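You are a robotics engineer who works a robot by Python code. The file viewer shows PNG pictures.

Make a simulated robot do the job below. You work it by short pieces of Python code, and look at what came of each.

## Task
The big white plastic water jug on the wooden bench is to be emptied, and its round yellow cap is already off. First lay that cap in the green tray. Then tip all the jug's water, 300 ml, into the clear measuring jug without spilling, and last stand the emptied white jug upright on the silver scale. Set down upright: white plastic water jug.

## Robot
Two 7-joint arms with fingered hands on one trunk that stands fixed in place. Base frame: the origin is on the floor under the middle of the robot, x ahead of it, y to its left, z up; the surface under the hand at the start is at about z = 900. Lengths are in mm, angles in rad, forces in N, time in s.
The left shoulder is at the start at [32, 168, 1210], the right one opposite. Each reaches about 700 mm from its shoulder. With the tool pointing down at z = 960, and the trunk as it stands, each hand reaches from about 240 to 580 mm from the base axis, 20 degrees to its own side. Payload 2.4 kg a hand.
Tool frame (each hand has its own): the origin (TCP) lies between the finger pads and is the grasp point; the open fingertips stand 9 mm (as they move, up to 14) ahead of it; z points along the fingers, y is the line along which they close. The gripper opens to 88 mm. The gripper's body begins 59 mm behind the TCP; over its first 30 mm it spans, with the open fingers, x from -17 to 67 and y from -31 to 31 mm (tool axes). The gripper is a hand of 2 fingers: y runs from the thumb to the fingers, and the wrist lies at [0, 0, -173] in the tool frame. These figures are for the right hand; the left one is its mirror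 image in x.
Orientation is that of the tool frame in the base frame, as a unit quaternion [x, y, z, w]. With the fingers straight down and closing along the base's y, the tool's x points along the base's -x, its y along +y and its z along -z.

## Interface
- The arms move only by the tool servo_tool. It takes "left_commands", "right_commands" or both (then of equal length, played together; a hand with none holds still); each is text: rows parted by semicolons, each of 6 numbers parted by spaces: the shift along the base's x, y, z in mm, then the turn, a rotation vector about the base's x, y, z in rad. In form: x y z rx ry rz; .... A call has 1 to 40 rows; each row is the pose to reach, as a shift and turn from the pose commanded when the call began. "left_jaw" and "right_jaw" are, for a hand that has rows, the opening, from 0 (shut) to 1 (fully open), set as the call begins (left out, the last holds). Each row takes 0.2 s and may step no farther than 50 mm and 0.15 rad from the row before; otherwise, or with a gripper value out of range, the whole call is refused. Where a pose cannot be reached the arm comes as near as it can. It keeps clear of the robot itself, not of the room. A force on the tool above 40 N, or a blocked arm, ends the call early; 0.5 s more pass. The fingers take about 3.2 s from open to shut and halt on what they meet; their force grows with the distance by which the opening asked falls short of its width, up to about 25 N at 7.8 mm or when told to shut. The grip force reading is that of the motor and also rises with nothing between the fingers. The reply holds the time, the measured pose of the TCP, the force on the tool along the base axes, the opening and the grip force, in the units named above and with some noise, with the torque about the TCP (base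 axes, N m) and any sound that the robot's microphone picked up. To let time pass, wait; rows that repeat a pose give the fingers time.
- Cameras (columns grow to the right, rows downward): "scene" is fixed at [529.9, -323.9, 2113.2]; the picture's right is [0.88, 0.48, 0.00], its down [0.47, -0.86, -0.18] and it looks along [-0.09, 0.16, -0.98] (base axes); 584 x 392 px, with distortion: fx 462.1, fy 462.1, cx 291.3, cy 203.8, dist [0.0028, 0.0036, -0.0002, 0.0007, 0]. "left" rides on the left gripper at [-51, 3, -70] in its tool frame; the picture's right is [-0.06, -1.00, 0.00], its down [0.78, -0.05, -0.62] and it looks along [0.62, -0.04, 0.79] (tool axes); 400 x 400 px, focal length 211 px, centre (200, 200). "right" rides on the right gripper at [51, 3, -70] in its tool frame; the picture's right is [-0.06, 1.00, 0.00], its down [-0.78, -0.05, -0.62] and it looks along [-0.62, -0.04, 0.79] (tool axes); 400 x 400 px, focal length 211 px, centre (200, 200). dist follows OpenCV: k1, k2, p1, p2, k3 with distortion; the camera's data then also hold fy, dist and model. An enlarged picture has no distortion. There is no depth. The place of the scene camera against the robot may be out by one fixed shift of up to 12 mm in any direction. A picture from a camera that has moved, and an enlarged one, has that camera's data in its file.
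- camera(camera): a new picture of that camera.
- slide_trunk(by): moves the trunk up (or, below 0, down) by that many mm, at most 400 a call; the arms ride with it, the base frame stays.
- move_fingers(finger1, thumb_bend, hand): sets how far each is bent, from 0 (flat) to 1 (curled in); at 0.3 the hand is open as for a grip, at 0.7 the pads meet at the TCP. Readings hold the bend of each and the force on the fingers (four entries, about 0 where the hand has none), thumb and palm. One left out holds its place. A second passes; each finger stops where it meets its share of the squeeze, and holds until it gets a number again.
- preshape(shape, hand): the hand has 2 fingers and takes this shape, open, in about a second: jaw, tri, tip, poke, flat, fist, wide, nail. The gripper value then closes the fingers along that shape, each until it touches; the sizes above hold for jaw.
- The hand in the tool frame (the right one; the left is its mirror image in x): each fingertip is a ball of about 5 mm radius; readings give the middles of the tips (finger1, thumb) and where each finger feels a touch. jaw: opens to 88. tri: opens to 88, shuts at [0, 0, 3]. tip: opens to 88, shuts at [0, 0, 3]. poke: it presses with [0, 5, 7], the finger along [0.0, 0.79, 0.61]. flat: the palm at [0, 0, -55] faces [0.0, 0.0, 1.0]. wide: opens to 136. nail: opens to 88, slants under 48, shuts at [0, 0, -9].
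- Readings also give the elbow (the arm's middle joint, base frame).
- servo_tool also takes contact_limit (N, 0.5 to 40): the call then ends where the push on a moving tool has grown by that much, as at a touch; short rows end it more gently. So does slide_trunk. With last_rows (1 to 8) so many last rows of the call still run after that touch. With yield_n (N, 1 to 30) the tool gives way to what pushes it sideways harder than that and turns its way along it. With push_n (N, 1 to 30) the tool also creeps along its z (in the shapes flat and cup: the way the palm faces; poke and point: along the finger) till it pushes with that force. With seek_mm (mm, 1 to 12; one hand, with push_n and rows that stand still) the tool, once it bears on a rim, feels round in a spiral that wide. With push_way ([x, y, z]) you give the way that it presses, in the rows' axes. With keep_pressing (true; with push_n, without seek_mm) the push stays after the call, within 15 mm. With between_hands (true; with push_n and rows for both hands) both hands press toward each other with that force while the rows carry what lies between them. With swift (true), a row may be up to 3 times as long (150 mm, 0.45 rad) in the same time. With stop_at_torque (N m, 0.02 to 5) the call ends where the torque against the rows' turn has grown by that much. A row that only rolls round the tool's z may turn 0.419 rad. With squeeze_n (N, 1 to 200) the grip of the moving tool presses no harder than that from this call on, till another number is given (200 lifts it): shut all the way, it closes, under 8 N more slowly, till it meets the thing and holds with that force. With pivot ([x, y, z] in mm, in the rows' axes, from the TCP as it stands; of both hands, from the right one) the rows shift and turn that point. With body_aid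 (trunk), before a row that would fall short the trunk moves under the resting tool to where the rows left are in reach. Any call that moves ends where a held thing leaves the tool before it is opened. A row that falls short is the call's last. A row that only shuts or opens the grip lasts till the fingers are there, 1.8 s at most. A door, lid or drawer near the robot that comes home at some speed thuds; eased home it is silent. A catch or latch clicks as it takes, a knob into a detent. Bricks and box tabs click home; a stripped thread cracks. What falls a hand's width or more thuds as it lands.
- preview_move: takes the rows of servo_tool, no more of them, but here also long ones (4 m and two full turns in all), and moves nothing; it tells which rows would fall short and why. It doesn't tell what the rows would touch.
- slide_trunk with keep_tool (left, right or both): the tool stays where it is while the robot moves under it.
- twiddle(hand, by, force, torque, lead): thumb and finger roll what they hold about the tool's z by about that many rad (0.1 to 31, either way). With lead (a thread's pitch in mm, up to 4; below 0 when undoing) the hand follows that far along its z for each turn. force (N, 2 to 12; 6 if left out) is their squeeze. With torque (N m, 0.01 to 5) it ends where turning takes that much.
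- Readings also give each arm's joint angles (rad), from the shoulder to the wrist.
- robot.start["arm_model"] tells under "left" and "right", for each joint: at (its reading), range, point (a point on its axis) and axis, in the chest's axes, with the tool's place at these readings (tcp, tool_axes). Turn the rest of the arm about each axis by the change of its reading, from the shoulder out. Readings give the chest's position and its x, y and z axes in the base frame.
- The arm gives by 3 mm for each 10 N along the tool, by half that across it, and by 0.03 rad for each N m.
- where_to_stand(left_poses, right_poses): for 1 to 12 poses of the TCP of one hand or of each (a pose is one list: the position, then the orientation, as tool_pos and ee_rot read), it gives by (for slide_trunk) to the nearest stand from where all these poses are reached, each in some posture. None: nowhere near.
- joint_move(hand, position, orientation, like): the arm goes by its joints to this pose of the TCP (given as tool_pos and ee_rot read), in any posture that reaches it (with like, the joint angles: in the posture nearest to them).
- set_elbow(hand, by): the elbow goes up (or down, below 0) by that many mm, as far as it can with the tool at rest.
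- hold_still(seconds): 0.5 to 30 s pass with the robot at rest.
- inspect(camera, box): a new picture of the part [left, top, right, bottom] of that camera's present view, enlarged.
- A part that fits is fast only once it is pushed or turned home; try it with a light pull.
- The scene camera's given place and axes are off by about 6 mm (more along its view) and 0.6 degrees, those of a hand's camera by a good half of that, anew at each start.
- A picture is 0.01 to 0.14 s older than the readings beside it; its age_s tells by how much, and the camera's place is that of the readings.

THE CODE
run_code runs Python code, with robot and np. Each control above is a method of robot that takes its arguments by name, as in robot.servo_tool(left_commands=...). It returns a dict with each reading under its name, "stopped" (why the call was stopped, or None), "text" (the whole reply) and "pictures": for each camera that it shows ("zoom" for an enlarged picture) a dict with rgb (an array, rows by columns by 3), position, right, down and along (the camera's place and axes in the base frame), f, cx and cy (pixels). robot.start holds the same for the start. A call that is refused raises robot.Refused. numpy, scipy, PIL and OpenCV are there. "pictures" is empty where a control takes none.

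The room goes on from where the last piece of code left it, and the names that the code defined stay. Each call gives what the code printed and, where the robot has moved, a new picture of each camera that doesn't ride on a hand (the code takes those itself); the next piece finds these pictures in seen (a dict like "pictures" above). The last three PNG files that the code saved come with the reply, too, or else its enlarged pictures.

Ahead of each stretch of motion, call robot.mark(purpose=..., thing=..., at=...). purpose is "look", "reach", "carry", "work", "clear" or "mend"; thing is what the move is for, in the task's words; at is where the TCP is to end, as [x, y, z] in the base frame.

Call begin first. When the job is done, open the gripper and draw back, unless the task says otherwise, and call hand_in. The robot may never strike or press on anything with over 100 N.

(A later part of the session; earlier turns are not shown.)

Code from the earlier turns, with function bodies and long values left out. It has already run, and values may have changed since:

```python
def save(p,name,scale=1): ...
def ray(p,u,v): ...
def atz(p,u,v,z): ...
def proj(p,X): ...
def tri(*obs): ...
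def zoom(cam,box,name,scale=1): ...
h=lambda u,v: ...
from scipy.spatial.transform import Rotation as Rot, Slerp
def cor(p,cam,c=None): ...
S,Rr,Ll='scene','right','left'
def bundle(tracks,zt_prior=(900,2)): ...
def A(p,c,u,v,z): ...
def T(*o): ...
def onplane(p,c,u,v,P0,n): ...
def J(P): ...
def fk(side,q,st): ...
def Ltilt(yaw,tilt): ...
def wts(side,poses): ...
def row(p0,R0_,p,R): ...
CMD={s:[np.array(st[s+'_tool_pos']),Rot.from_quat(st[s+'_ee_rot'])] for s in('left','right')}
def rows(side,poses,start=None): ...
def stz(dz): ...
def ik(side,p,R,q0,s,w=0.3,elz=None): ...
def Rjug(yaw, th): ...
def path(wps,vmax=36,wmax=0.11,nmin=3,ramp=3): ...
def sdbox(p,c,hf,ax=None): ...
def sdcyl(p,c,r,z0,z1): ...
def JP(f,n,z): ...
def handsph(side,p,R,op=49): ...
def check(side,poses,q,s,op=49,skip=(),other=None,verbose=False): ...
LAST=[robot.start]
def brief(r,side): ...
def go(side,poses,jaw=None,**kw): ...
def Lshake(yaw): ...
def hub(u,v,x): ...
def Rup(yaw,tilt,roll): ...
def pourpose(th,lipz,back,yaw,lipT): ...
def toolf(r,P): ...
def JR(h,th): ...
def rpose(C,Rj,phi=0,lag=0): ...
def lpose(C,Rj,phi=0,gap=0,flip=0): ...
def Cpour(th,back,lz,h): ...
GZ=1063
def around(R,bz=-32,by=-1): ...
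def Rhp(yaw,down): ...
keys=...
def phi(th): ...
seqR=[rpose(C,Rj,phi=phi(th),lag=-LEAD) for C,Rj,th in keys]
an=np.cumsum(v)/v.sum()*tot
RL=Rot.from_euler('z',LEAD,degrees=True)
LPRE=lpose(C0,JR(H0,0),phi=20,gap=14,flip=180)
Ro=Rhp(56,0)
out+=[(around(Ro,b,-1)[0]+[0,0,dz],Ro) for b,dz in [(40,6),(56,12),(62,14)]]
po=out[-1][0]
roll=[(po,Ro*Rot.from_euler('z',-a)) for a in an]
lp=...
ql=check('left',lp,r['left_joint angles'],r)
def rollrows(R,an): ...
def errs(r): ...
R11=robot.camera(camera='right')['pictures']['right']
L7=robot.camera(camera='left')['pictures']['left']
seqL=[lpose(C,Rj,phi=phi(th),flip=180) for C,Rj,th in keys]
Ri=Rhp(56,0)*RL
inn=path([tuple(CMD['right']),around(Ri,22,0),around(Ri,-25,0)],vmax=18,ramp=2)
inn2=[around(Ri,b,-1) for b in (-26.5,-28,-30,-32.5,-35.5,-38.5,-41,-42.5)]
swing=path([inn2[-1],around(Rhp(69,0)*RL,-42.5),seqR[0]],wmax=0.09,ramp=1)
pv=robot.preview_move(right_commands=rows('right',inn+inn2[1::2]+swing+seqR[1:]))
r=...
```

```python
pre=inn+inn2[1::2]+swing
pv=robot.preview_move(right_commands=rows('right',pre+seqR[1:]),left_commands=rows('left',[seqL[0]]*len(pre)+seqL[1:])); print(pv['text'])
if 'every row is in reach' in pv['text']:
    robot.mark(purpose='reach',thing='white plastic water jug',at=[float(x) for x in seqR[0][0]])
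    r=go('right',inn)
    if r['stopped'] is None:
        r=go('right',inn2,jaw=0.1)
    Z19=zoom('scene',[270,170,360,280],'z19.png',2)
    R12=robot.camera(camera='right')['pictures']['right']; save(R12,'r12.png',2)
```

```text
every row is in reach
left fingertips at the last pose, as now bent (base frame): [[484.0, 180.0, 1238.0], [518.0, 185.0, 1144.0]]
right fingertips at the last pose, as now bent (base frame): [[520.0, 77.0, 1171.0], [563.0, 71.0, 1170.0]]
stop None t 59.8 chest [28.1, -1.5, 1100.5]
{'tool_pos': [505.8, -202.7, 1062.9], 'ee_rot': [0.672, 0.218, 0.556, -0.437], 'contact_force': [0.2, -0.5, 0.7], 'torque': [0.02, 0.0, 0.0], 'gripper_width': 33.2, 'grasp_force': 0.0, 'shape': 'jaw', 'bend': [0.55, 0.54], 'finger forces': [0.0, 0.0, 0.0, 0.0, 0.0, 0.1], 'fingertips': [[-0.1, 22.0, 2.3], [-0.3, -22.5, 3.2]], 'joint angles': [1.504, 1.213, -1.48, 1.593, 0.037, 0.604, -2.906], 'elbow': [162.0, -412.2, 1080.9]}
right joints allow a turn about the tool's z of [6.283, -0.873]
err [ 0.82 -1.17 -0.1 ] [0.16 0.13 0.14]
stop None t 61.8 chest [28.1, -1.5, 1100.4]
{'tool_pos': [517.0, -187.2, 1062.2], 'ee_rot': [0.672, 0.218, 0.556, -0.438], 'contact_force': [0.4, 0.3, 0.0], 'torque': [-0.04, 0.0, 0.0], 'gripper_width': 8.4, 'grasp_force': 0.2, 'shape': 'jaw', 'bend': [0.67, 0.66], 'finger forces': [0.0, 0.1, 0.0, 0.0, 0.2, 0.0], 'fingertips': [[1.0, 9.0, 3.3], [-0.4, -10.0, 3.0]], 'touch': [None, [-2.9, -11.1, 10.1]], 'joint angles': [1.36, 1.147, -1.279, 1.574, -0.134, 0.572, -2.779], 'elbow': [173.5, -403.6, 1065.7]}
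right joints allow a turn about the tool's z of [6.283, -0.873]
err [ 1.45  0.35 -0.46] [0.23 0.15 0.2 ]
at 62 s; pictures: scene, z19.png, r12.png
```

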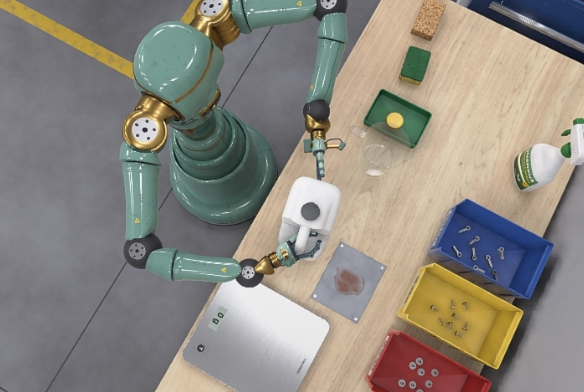

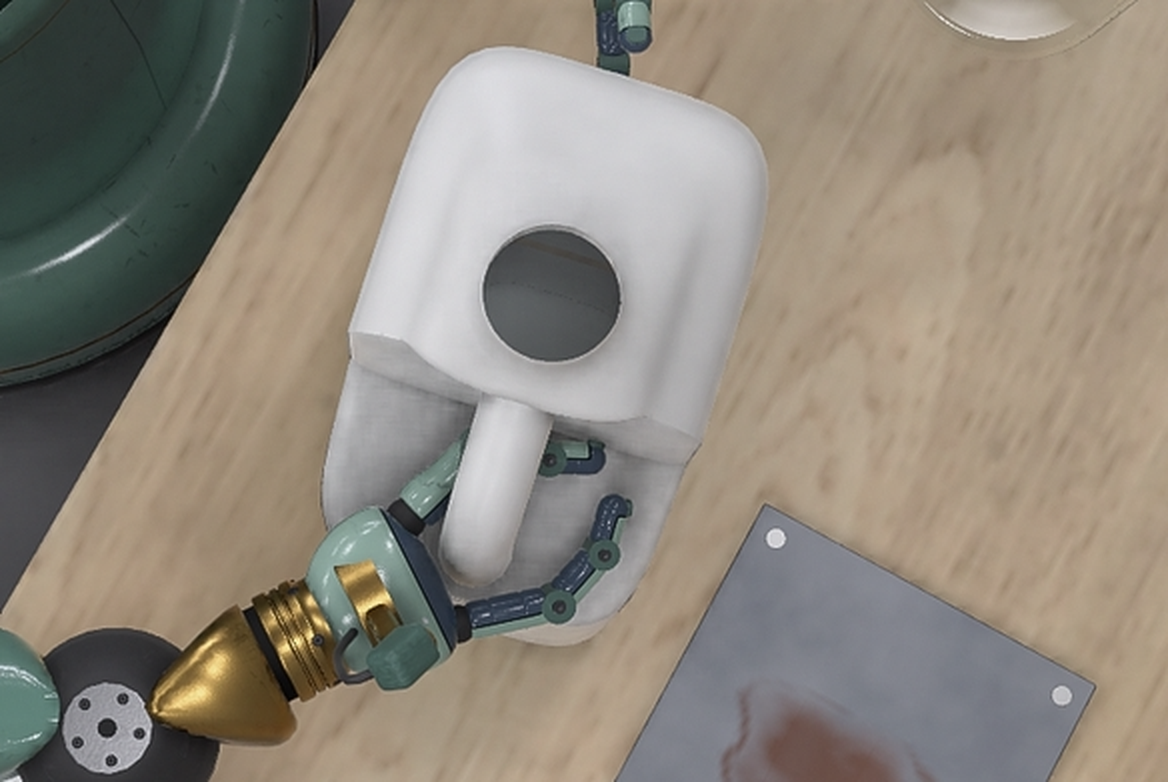

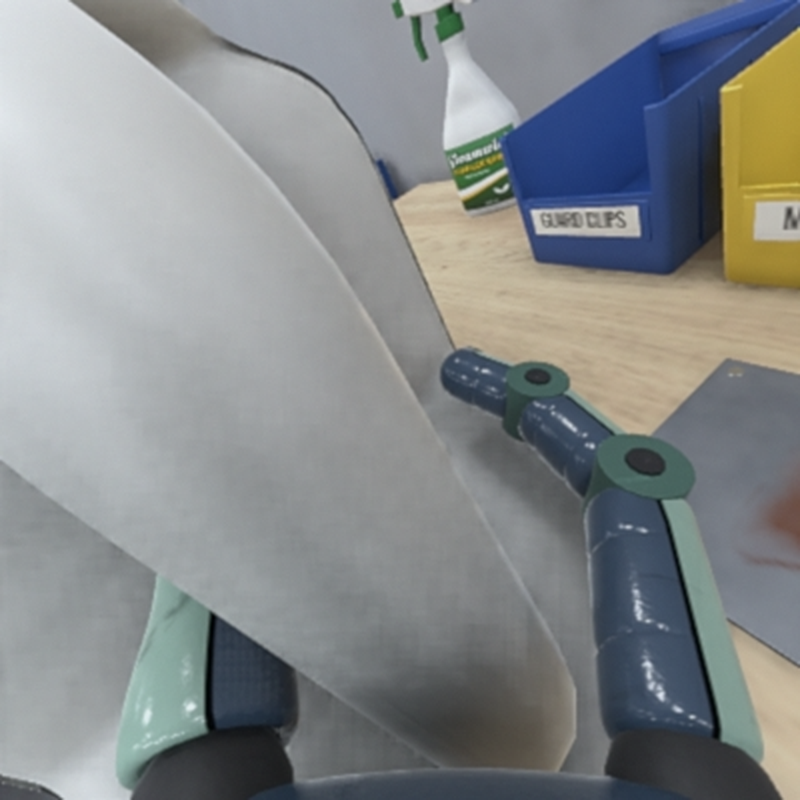

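```python
r=robot.move_fingers(finger1=1.0,hand='right'); brief(r,'right')
if r['right_bend'][0]>0.9:
    r=robot.move_fingers(thumb_bend=1.0,hand='right'); brief(r,'right')
LAST[0]=r
Z20=zoom('scene',[270,170,360,280],'z20.png',2)
R13=robot.camera(camera='right')['pictures']['right']; save(R13,'r13.png',2)
```

```text
stop None t 63.0 chest [28.2, -1.6, 1100.4]
{'tool_pos': [516.9, -187.2, 1062.2], 'ee_rot': [0.672, 0.218, 0.556, -0.437], 'contact_force': [-1.0, -0.6, 0.4], 'mean force': [-0.09, -0.62, -0.25], 'torque': [0.01, -0.01, 0.03], 'gripper_width': 16.9, 'grasp_force': 1.5, 'shape': 'fingers', 'bend': [0.99, 0.38], 'finger forces': [0.8, 0.1, 0.0, 0.0, 1.8, 0.0], 'fingertips': [[0.5, -14.8, -28.3], [-0.4, -10.0, 3.0]], 'touch': [[0.2, -11.4, -31.5], [-1.7, -24.2, -2.2]], 'joint angles': [1.36, 1.148, -1.279, 1.574, -0.134, 0.572, -2.779], 'elbow': [175.5, -402.9, 1064.7]}
stop None t 63.9 chest [29.1, 0.2, 1100.9]
{'tool_pos': [517.1, -186.8, 1061.7], 'ee_rot': [0.672, 0.218, 0.556, -0.437], 'contact_force': [-0.1, 0.8, 0.3], 'mean force': [0.71, 0.12, 0.22], 'torque': [-0.02, -0.09, -0.07], 'gripper_width': 13.1, 'grasp_force': 11.4, 'shape': 'fingers', 'bend': [0.99, 0.41], 'finger forces': [11.5, 0.1, 0.0, 0.0, 11.0, 0.0], 'fingertips': [[-0.4, -13.0, -27.9], [0.2, -12.7, 0.2]], 'touch': [[-0.6, -11.8, -29.0], [0.0, -29.8, -3.5]], 'joint angles': [1.358, 1.148, -1.278, 1.578, -0.134, 0.569, -2.782], 'elbow': [175.5, -402.9, 1064.7]}
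at 64 s; pictures: scene, z20.png, r13.png
```

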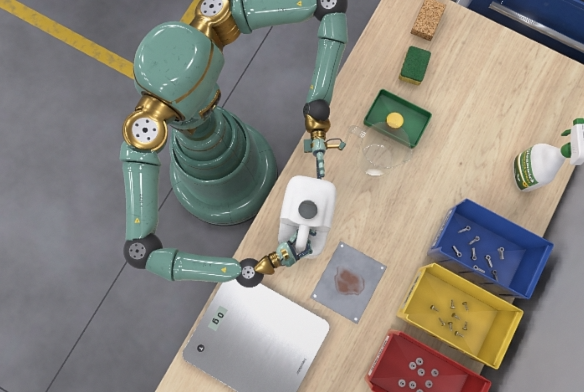

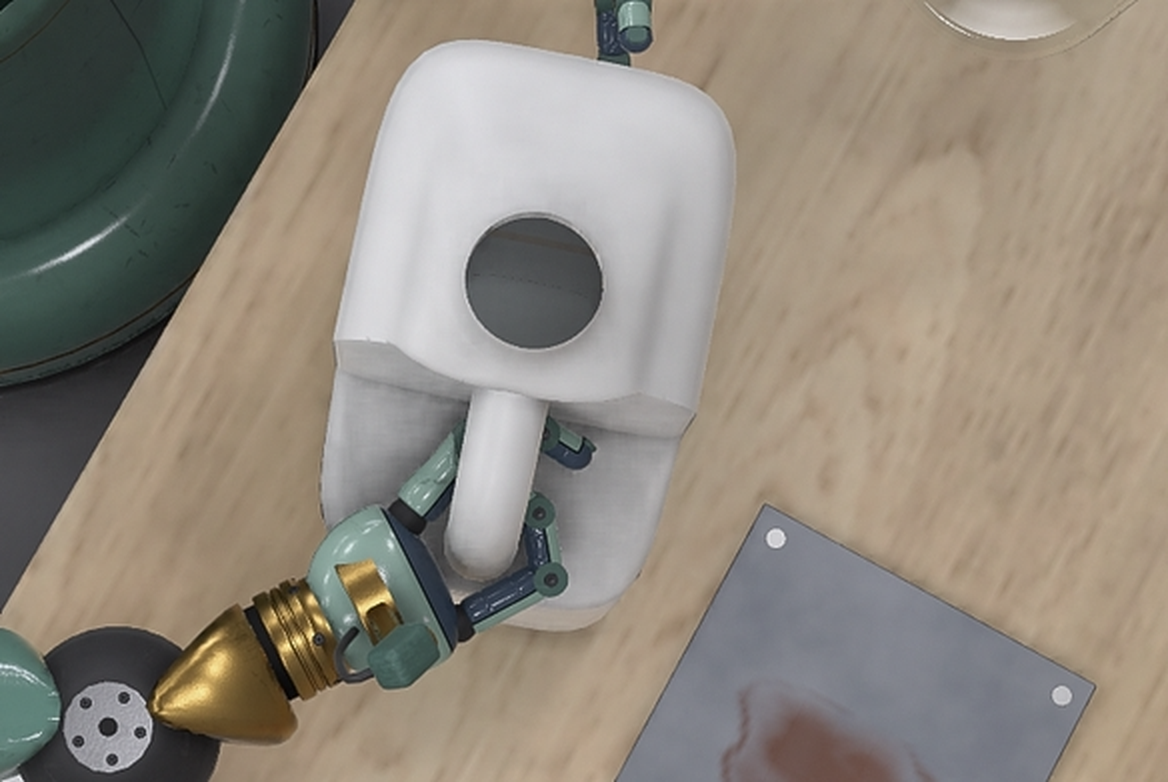

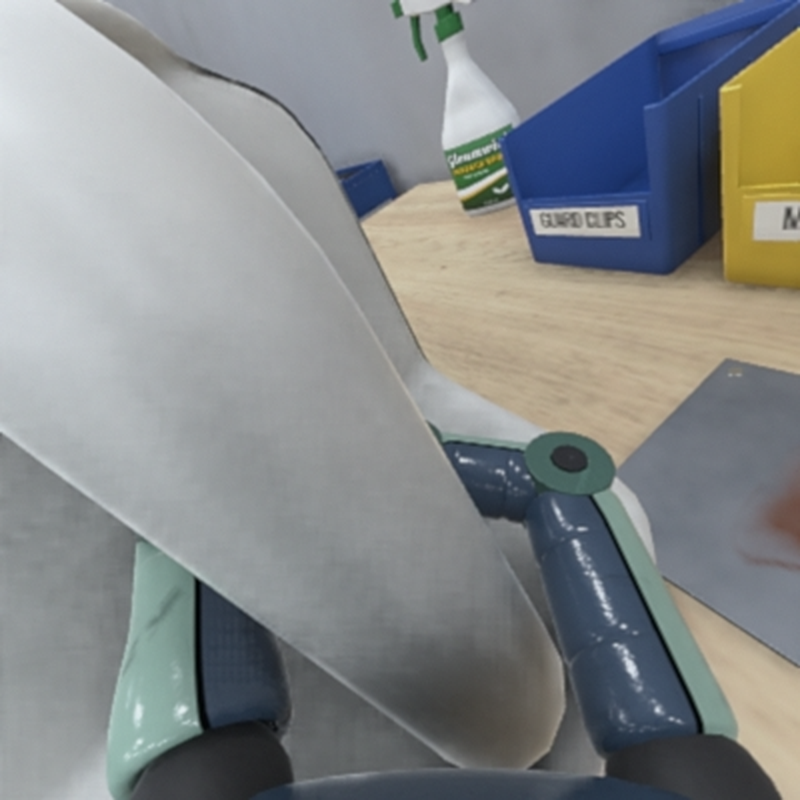

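```python
r=robot.preshape(shape='fist',hand='right'); brief(r,'right'); LAST[0]=r
Z21=zoom('scene',[270,170,360,280],'z21.png',2)
R14=robot.camera(camera='right')['pictures']['right']; save(R14,'r14.png',2)
```

```text
stop None t 65.5 chest [28.9, 0.1, 1100.9]
{'tool_pos': [517.0, -187.1, 1062.2], 'ee_rot': [0.672, 0.218, 0.556, -0.438], 'contact_force': [1.1, -0.5, 0.1], 'torque': [0.01, 0.0, -0.02], 'gripper_width': 0.0, 'grasp_force': 0.0, 'shape': 'fist', 'bend': [1.0, 0.65], 'finger forces': [1.0, 0.0, 0.0, 0.1, 0.0, 0.1], 'fingertips': [[-0.1, -19.5, -33.0], [0.6, -7.9, 1.1]], 'touch': [[-2.0, 9.0, -38.8], None], 'joint angles': [1.361, 1.148, -1.279, 1.574, -0.136, 0.572, -2.779], 'elbow': [176.6, -404.7, 1064.7]}
at 66 s; pictures: scene, z21.png, r14.png
```

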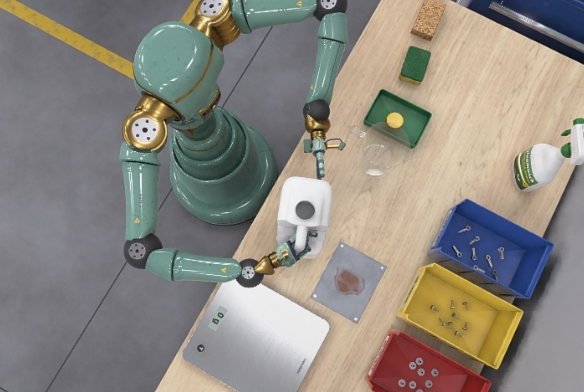

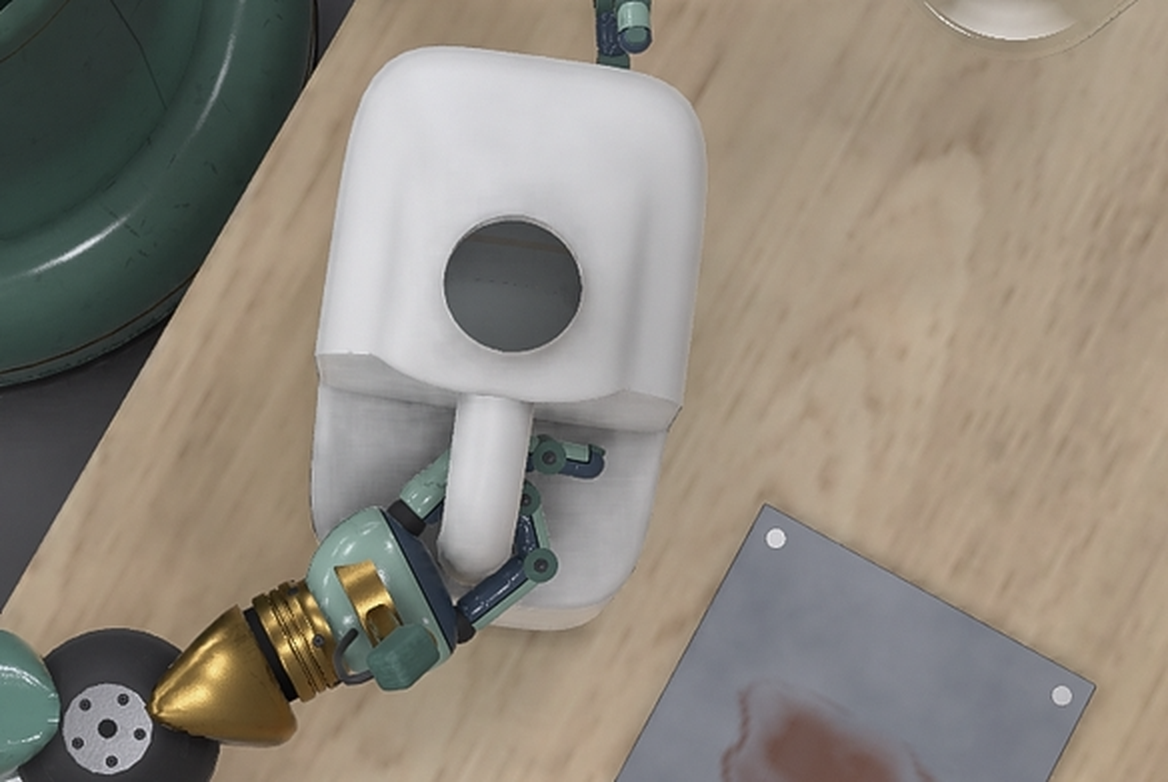

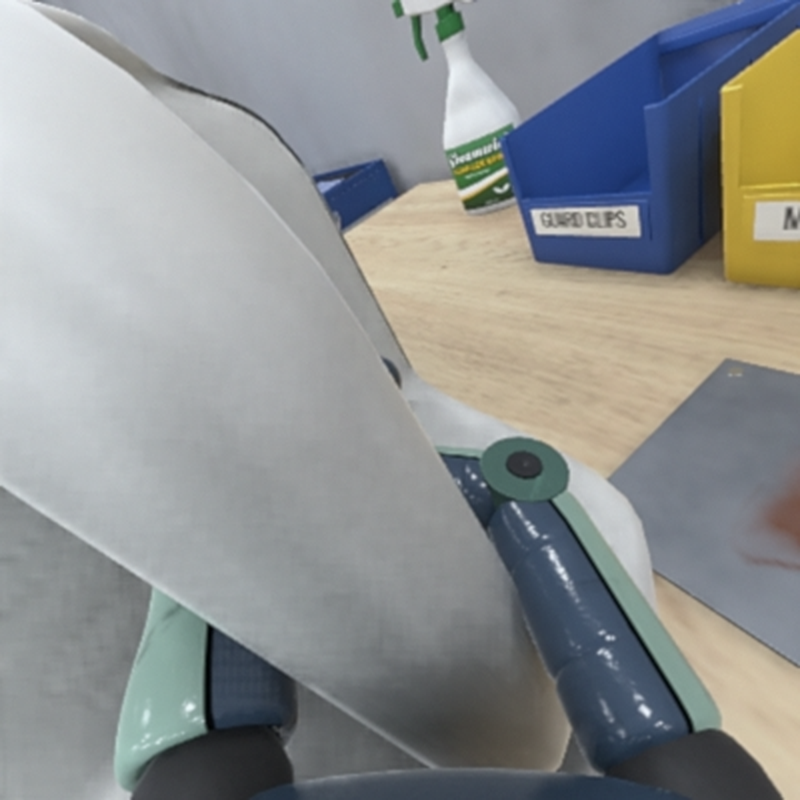

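```python
r=robot.hold_still(seconds=0.5); brief(r,'right'); LAST[0]=r
Z22=zoom('scene',[275,190,355,270],'z22.png',2)
R15=robot.camera(camera='right')['pictures']['right']; save(R15,'r15.png',2)
```

```text
stop None t 66.0 chest [28.7, 0.6, 1100.9]
{'tool_pos': [515.9, -186.0, 1063.3], 'ee_rot': [0.672, 0.219, 0.556, -0.437], 'contact_force': [1.2, 2.7, 1.5], 'mean force': [0.52, 1.26, 0.73], 'torque': [-0.15, -0.04, -0.1], 'gripper_width': 0.0, 'grasp_force': 0.2, 'shape': 'fist', 'bend': [1.0, 0.7], 'finger forces': [13.4, 0.0, 0.1, 0.0, 0.3, 1.8], 'fingertips': [[0.1, -13.5, -42.8], [0.4, -3.5, -1.6]], 'touch': [[-1.3, 13.3, -44.5], None], 'joint angles': [1.363, 1.147, -1.281, 1.576, -0.138, 0.567, -2.777], 'elbow': [176.8, -402.1, 1067.7]}
at 66 s; pictures: scene, z22.png, r15.png
```

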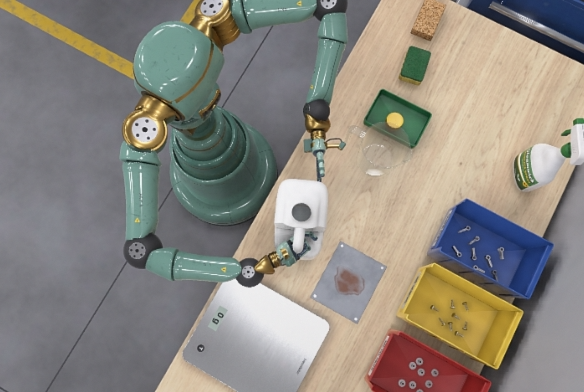

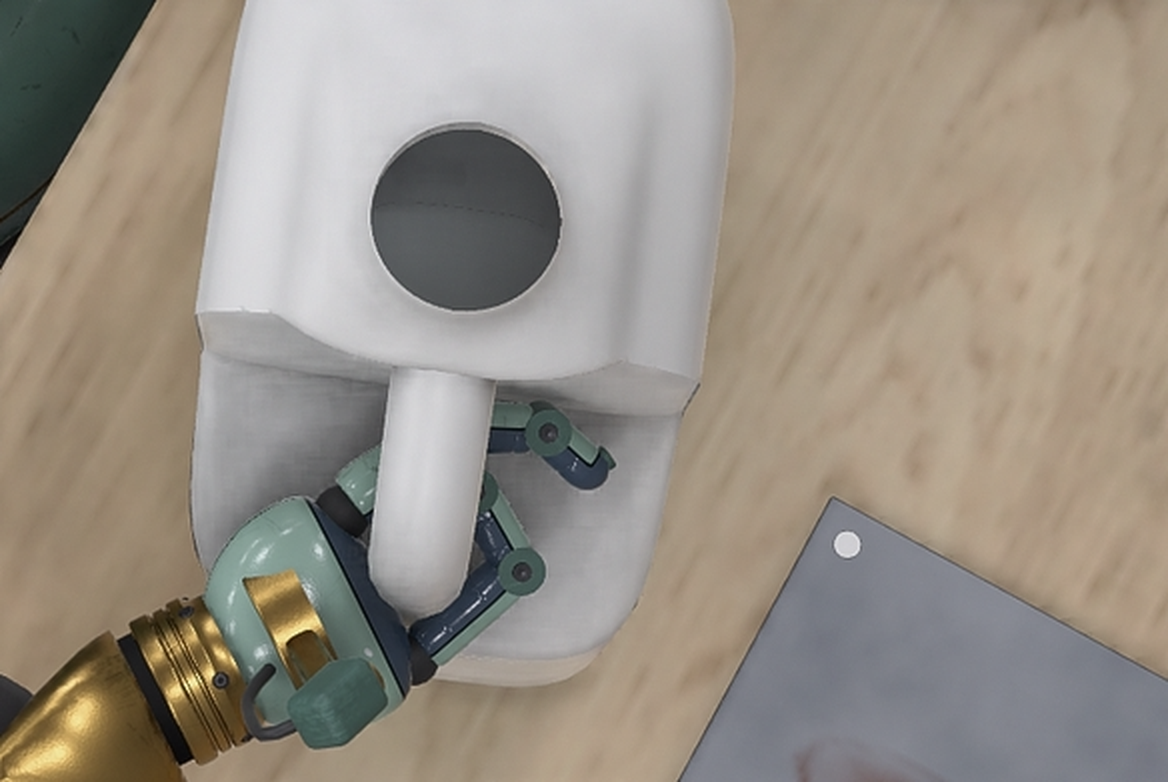

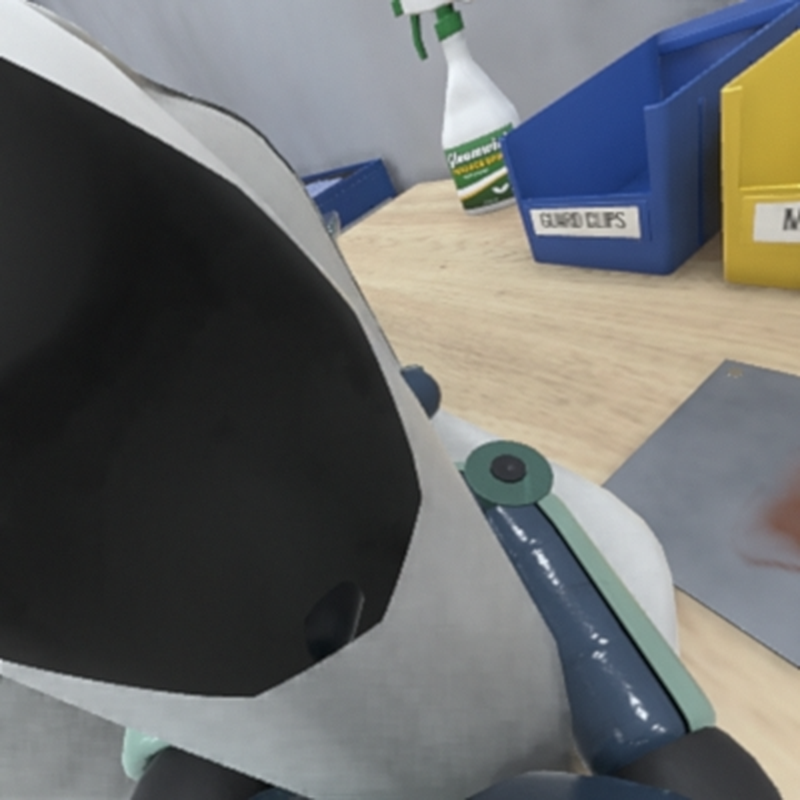

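```python
r=robot.hold_still(seconds=1.5); brief(r,'right'); LAST[0]=r
Z22=zoom('scene',[265,170,355,275],'z22.png',2)
R15=robot.camera(camera='right')['pictures']['right']; save(R15,'r15.png',2)
L8=robot.camera(camera='left')['pictures']['left']; save(L8,'l8.png',2)
```

```text
stop None t 67.9 chest [28.7, 0.4, 1100.9]
{'tool_pos': [515.8, -186.4, 1063.1], 'ee_rot': [0.673, 0.219, 0.556, -0.435], 'contact_force': [-0.2, 1.3, 1.2], 'mean force': [0.6, 0.62, 1.01], 'torque': [-0.16, -0.08, -0.03], 'gripper_width': 0.0, 'grasp_force': 0.1, 'shape': 'fist', 'bend': [1.0, 0.69], 'finger forces': [70.3, 0.0, 0.0, 0.0, 0.0, 6.8], 'fingertips': [[0.6, -14.0, -43.7], [-0.6, -2.3, -3.9]], 'touch': [[0.0, -15.5, -46.0], None], 'joint angles': [1.365, 1.148, -1.283, 1.576, -0.141, 0.569, -2.777], 'elbow': [176.5, -404.3, 1066.7]}
at 68 s; pictures: scene, z22.png, r15.png, l8.png
```

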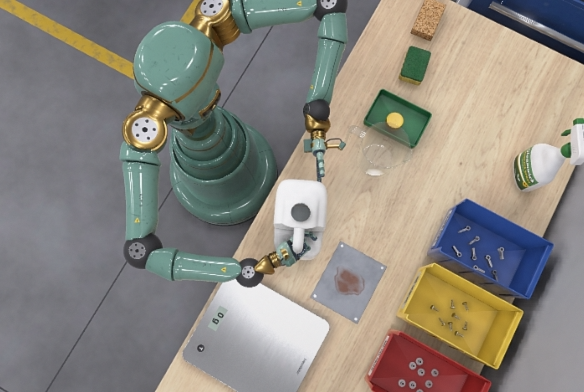

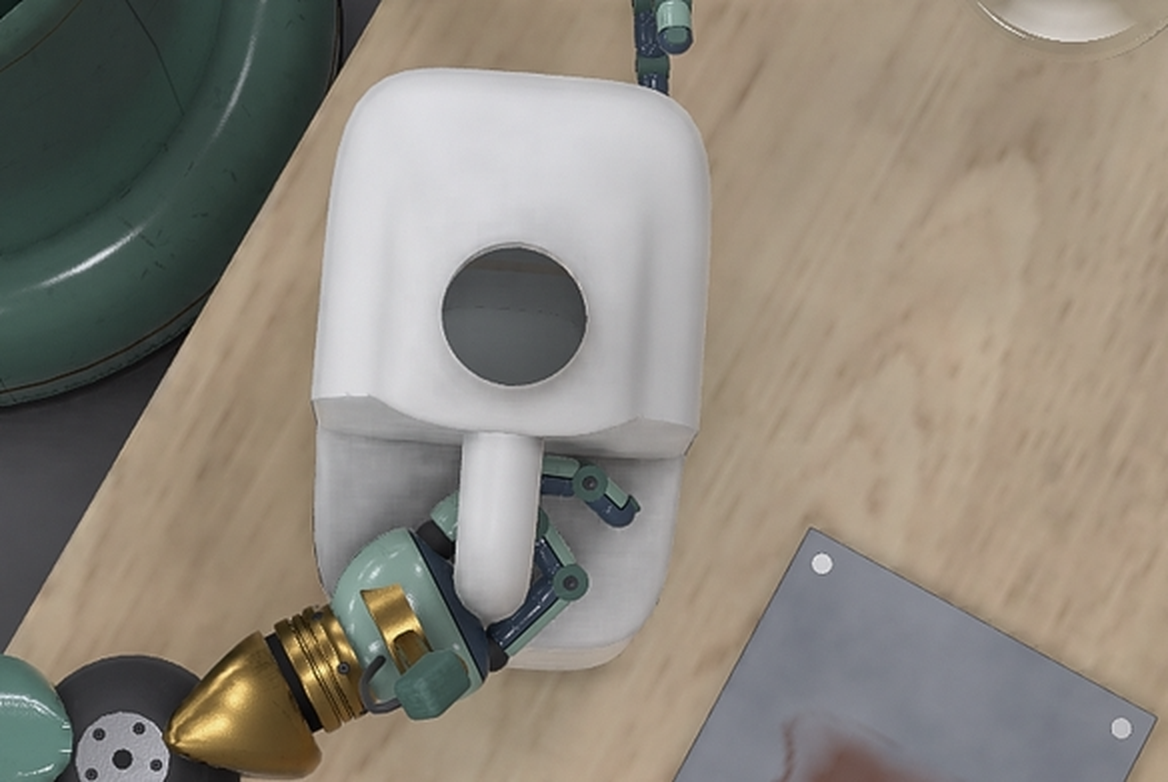

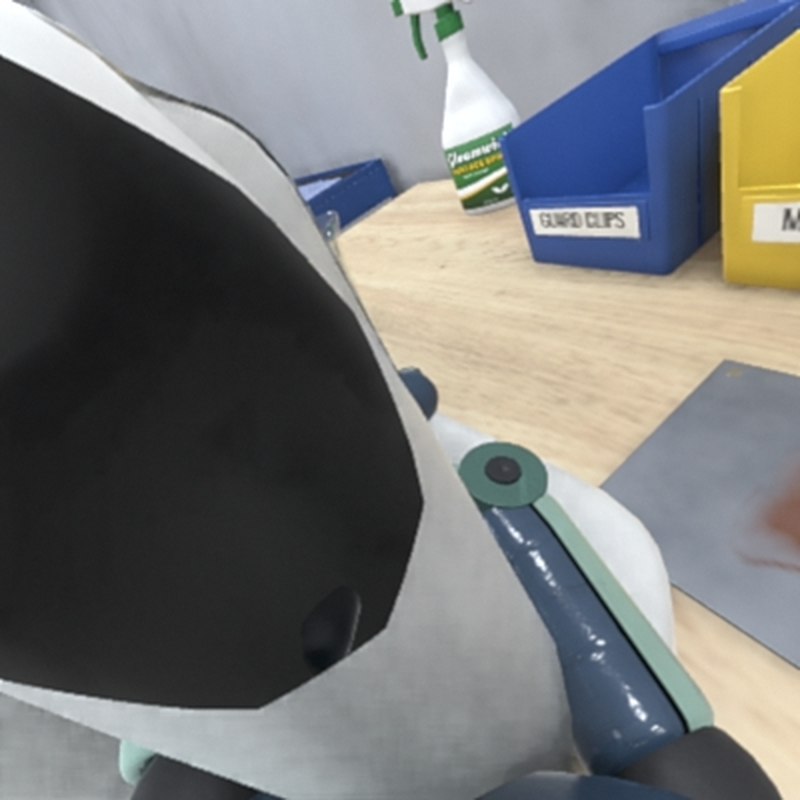

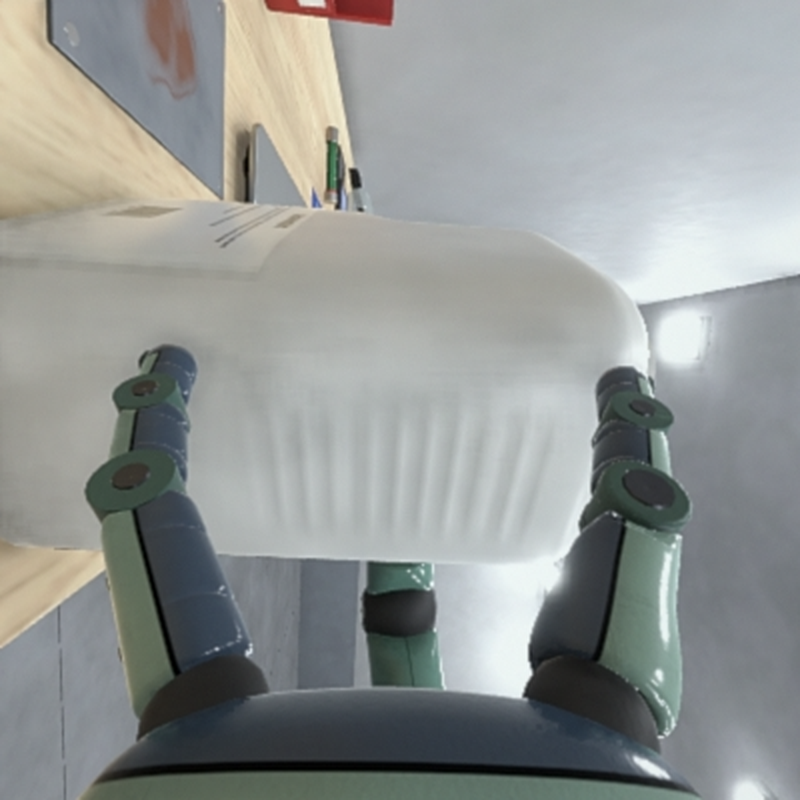

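```python
a=A(Z22,S,317,428,1045);b=A(Z22,S,686,456,1045);m=A(Z22,S,514.5,314,1157.3)
print(a,b,np.linalg.norm(a-b),np.degrees(np.arctan2(*(b-a)[[1,0]])),(a+b)/2,m)
rg=r; Hg=np.degrees(np.arctan2(*(b-a)[[1,0]]))+90; Pg=(a+b)/2
print('bar in tool',toolf(r,Pg+JR(Hg,0).apply([-48.5,0,18])))
CMD['right']=[np.array([516.6,-187.0,1062.4]),CMD['right'][1]]
p0,R0c=CMD['right']
robot.mark(purpose='carry',thing='white plastic water jug',at=[float(x) for x in p0+[0,0,30]])
r=go('right',[(p0+[0,0,z],R0c) for z in (2,5,9,14,20,25,28,30,30,30,30,30)])
Z23=zoom('scene',[265,170,355,275],'z23.png',2)
R16=robot.camera(camera='right')['pictures']['right']; save(R16,'r16.png',2)
L9=robot.camera(camera='left')['pictures']['left']; save(L9,'l9.png',2)
```

```text
[ 415.05 -210.35 1045.  ] [ 521.6  -161.17 1045.  ] 117.35801011082374 24.77828933246517 [ 468.32 -185.76 1045.  ] [ 459.11 -165.79 1157.3 ]
bar in tool [  0.37   1.68 -51.16]
stop None t 70.8 chest [29.3, -0.2, 1100.9]
{'tool_pos': [517.0, -187.1, 1091.1], 'ee_rot': [0.67, 0.221, 0.559, -0.435], 'contact_force': [-0.1, -0.5, -5.7], 'mean force': [0.01, -0.09, -5.74], 'torque': [-0.18, -0.4, -0.01], 'gripper_width': 0.0, 'grasp_force': 0.1, 'shape': 'fist', 'bend': [1.0, 0.64], 'finger forces': [85.6, 0.0, 0.0, 0.0, 0.1, 14.0], 'fingertips': [[-0.3, -14.9, -44.8], [-0.3, -5.3, -5.8]], 'touch': [[-0.2, -15.9, -47.2], None], 'joint angles': [1.447, 1.157, -1.295, 1.583, -0.192, 0.572, -2.677], 'elbow': [177.4, -405.7, 1077.4]}
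right joints allow a turn about the tool's z of [6.283, -0.873]
err [ 0.4 -0.1 -1.3] [-0.02 -0.43  0.14]
at 72 s; pictures: scene, z23.png, r16.png, l9.png
```

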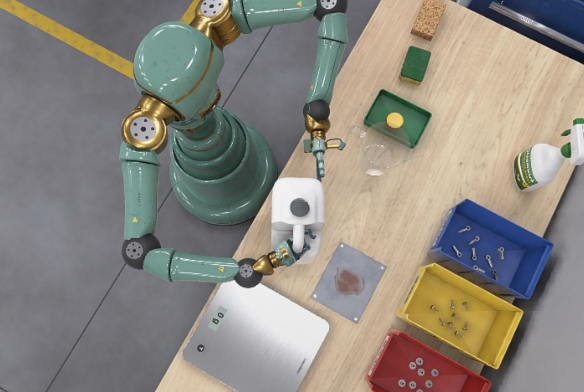

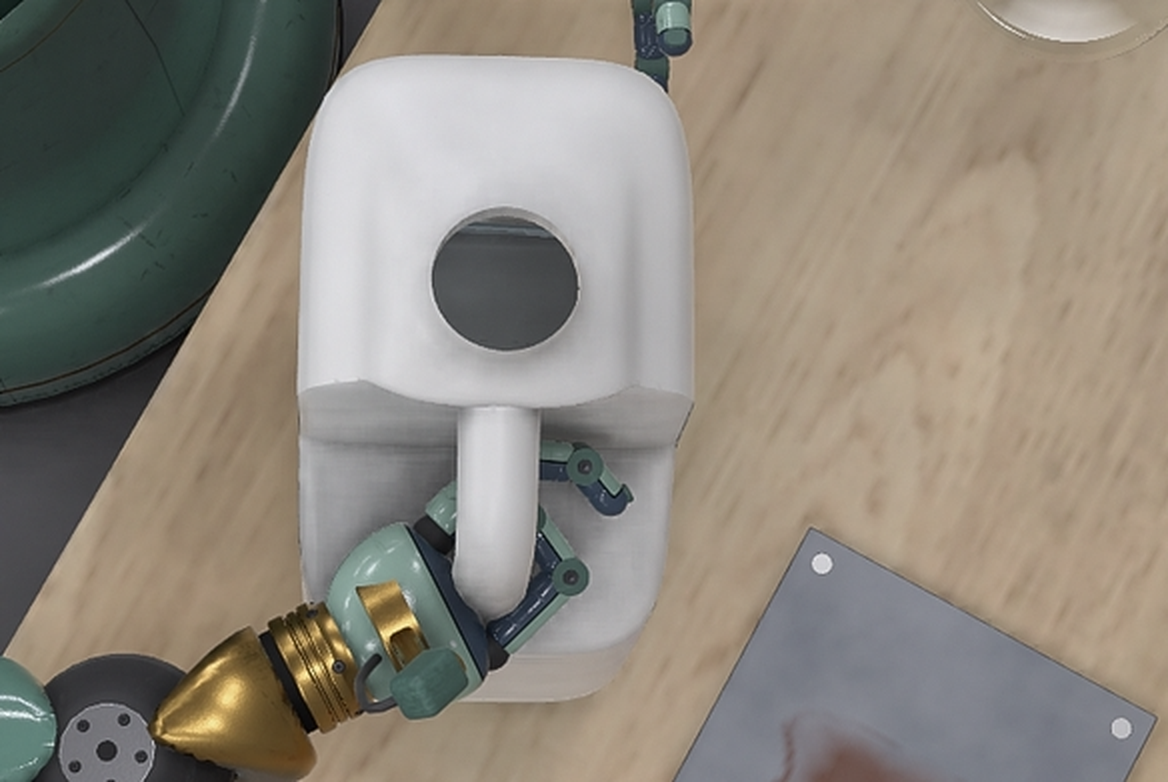

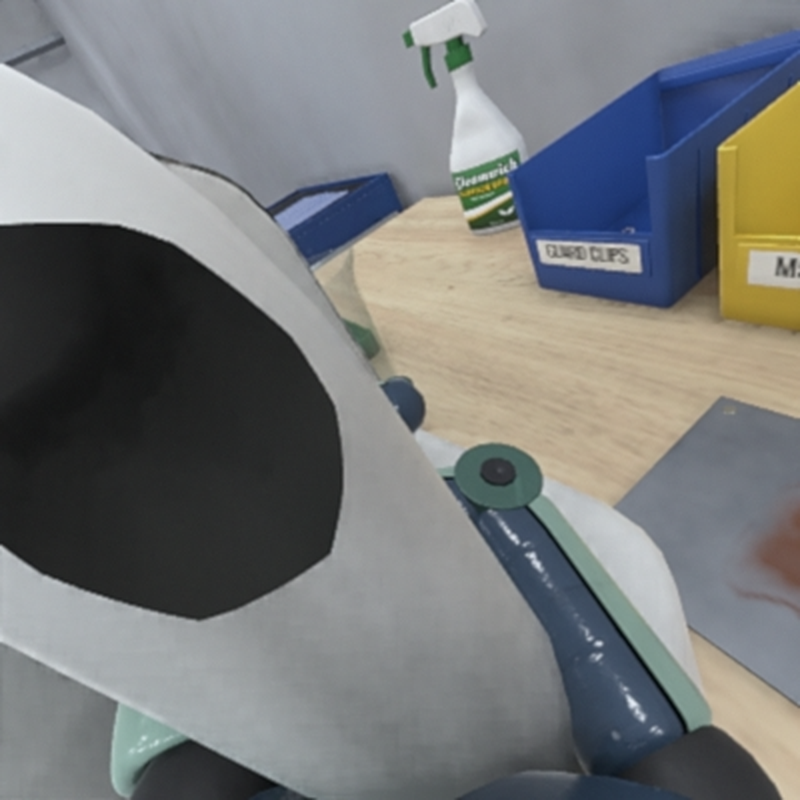

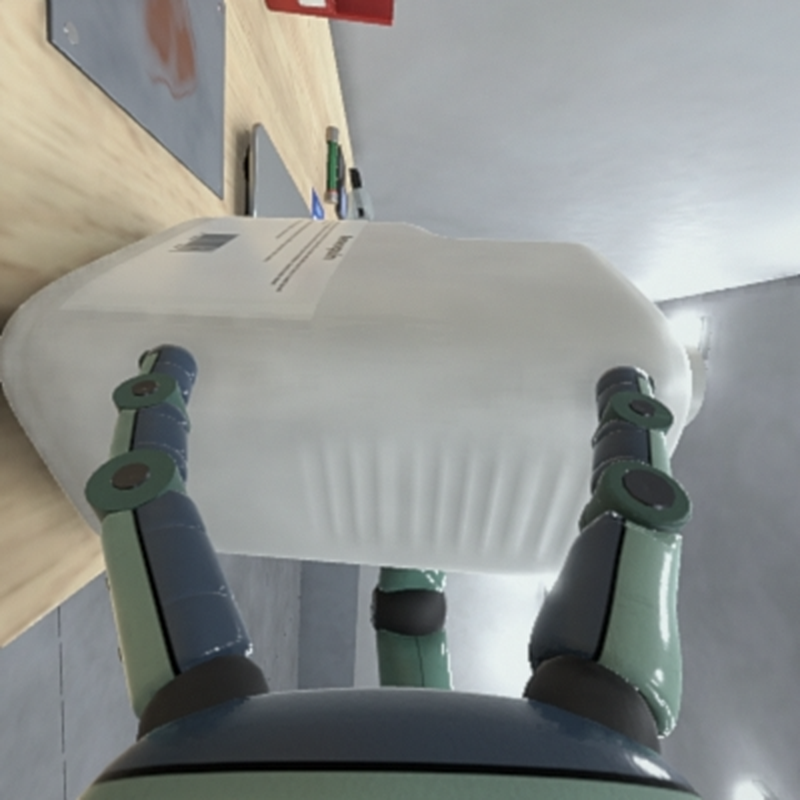

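```python
r=robot.hold_still(seconds=0.5); brief(r,'right'); LAST[0]=r
Z24=zoom('scene',[265,170,355,275],'z24.png',2)
R17=robot.camera(camera='right')['pictures']['right']; save(R17,'r17.png',2)
L10=robot.camera(camera='left')['pictures']['left']; save(L10,'l10.png',2)
```

```text
stop None t 76.2 chest [29.4, -0.1, 1100.9]
{'tool_pos': [517.4, -187.0, 1091.1], 'ee_rot': [0.67, 0.221, 0.559, -0.436], 'contact_force': [-0.3, -0.7, -4.3], 'mean force': [0.12, 0.23, -5.77], 'torque': [-0.13, -0.34, -0.01], 'gripper_width': 0.0, 'grasp_force': 0.0, 'shape': 'fist', 'bend': [1.0, 0.63], 'finger forces': [89.9, 0.1, 0.0, 0.0, 0.1, 16.0], 'fingertips': [[-0.8, -15.1, -46.7], [0.2, -4.4, -7.8]], 'touch': [[0.0, -15.4, -47.9], None], 'joint angles': [1.445, 1.155, -1.293, 1.583, -0.19, 0.571, -2.679], 'elbow': [177.4, -405.7, 1077.4]}
at 76 s; pictures: scene, z24.png, r17.png, l10.png
```

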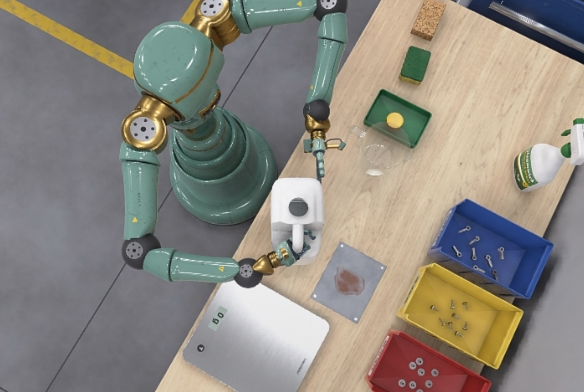

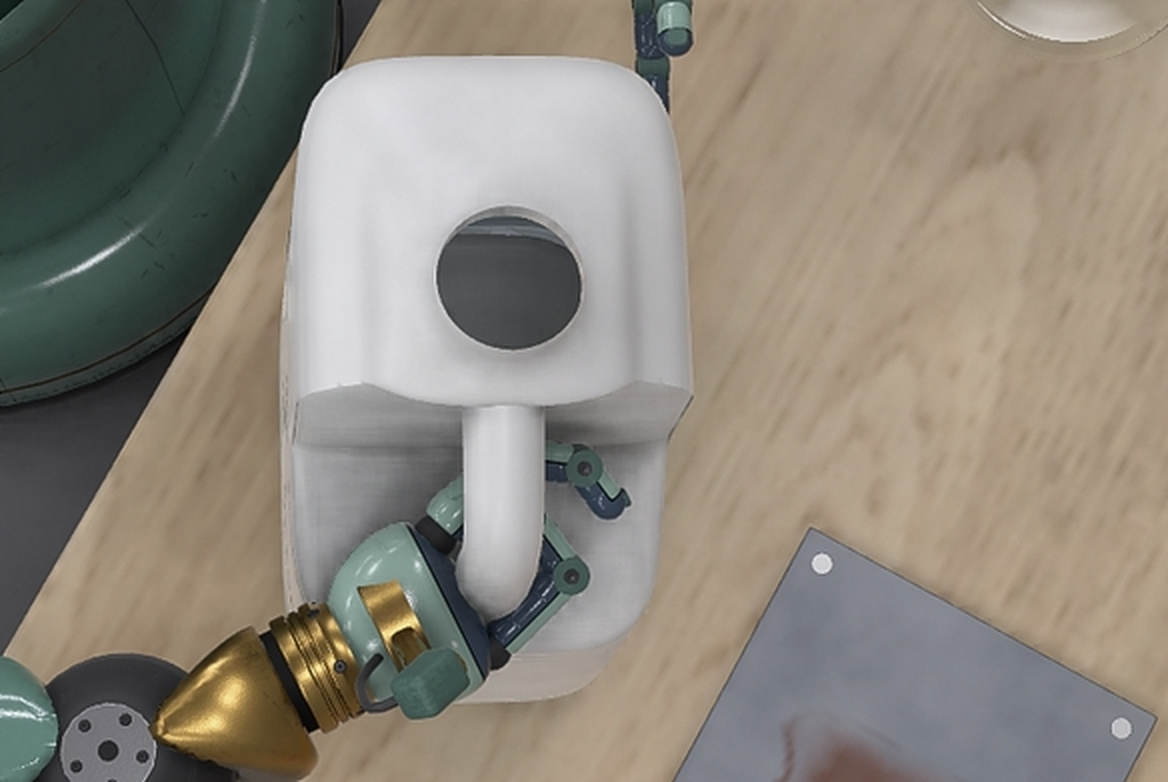

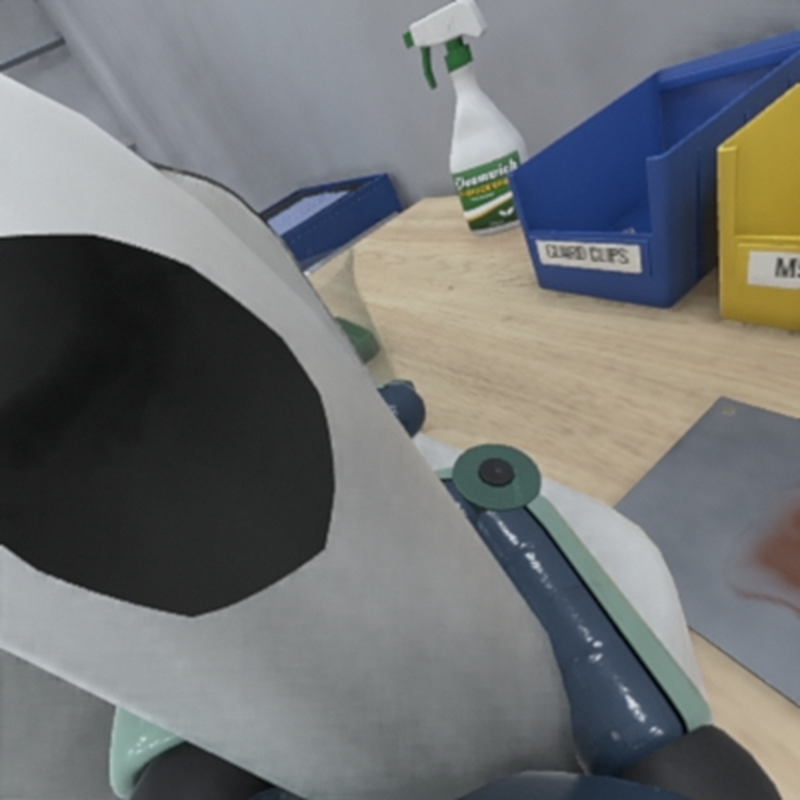

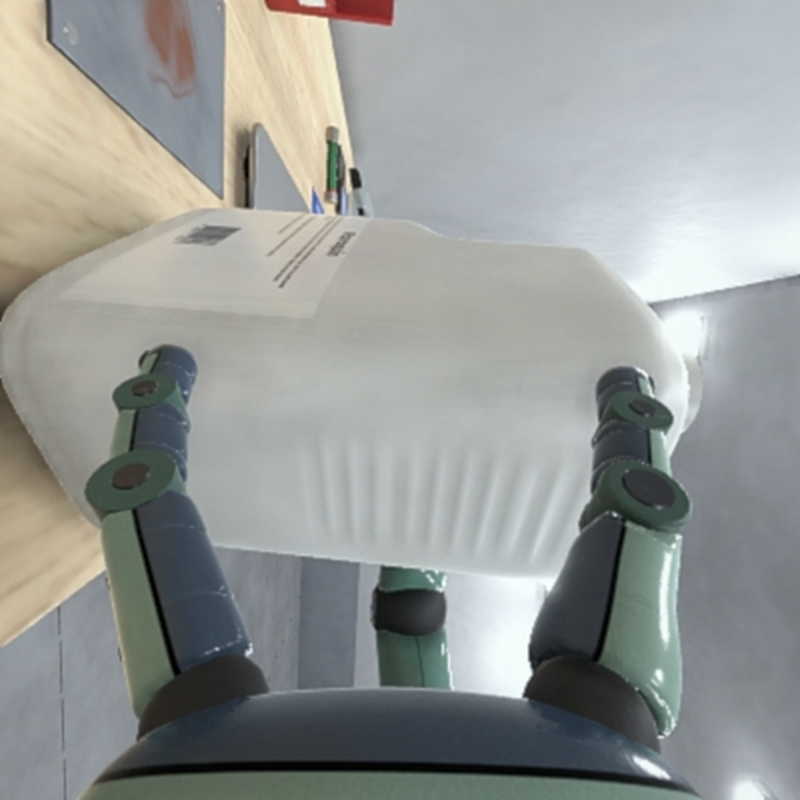

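```python
robot.mark(purpose='mend',thing='white plastic water jug',at=[float(x) for x in p0])
r=go('right',[(p0+[0,0,z],R0c) for z in (26,19,12,7,4,1.5)],squeeze_n=25)
if r['right_finger forces'][0]>45:
    r=robot.move_fingers(thumb_bend=1.0,hand='right'); brief(r,'right'); LAST[0]=r
if r['right_finger forces'][0]>75:
    r=robot.move_fingers(finger1=1.0,hand='right'); brief(r,'right'); LAST[0]=r
Z25=zoom('scene',[265,170,355,275],'z25.png',2)
R18=robot.camera(camera='right')['pictures']['right']; save(R18,'r18.png',2)
L11=robot.camera(camera='left')['pictures']['left']; save(L11,'l11.png',2)
```

```text
stop None t 78.2 chest [28.6, -1.2, 1098.9]
{'tool_pos': [514.9, -188.5, 1063.4], 'ee_rot': [0.671, 0.216, 0.556, -0.44], 'contact_force': [0.9, -2.4, 1.0], 'torque': [0.2, 0.02, 0.08], 'gripper_width': 0.0, 'grasp_force': 0.0, 'shape': 'fist', 'bend': [1.0, 0.64], 'finger forces': [92.1, 0.1, 0.0, 0.0, 0.0, 10.8], 'fingertips': [[-0.8, -15.1, -46.7], [-0.3, -4.2, -8.4]], 'touch': [[0.6, -16.5, -48.0], None], 'joint angles': [1.342, 1.148, -1.253, 1.573, -0.148, 0.578, -2.766], 'elbow': [174.6, -405.1, 1062.4]}
right joints allow a turn about the tool's z of [6.283, -0.873]
err [-1.7 -1.5 -0.5] [0.56 0.24 0.2 ]
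stop None t 79.5 chest [28.9, -0.8, 1099.6]
{'tool_pos': [515.3, -186.5, 1063.7], 'ee_rot': [0.672, 0.22, 0.558, -0.436], 'contact_force': [-0.6, -0.6, 1.1], 'mean force': [-0.29, -0.75, 0.27], 'torque': [-0.09, -0.18, 0.01], 'gripper_width': 20.6, 'grasp_force': 70.6, 'shape': 'fingers', 'bend': [1.0, 0.88], 'finger forces': [127.1, 0.1, 0.0, 0.0, 0.0, 13.7], 'fingertips': [[-0.6, -13.3, -46.0], [-0.6, 9.7, -17.9]], 'touch': [[0.1, -15.5, -45.7], None], 'joint angles': [1.346, 1.148, -1.255, 1.576, -0.155, 0.574, -2.766], 'elbow': [174.6, -405.1, 1062.4]}
stop None t 80.8 chest [29.3, -1.2, 1099.6]
{'tool_pos': [515.0, -188.8, 1063.2], 'ee_rot': [0.672, 0.218, 0.556, -0.438], 'contact_force': [0.8, -1.5, -0.6], 'mean force': [-0.6, -0.42, 0.81], 'torque': [-0.04, -0.02, 0.02], 'gripper_width': 12.4, 'grasp_force': 1.1, 'shape': 'fingers', 'bend': [1.0, 0.9], 'finger forces': [0.9, 0.0, 0.0, 0.1, 0.0, 0.6], 'fingertips': [[0.7, -9.3, -30.8], [-0.1, 12.3, -15.2]], 'touch': [[-1.3, 15.3, -47.7], None], 'joint angles': [1.347, 1.148, -1.257, 1.574, -0.154, 0.576, -2.761], 'elbow': [174.6, -405.1, 1062.4]}
at 81 s; pictures: scene, z25.png, r18.png, l11.png
```

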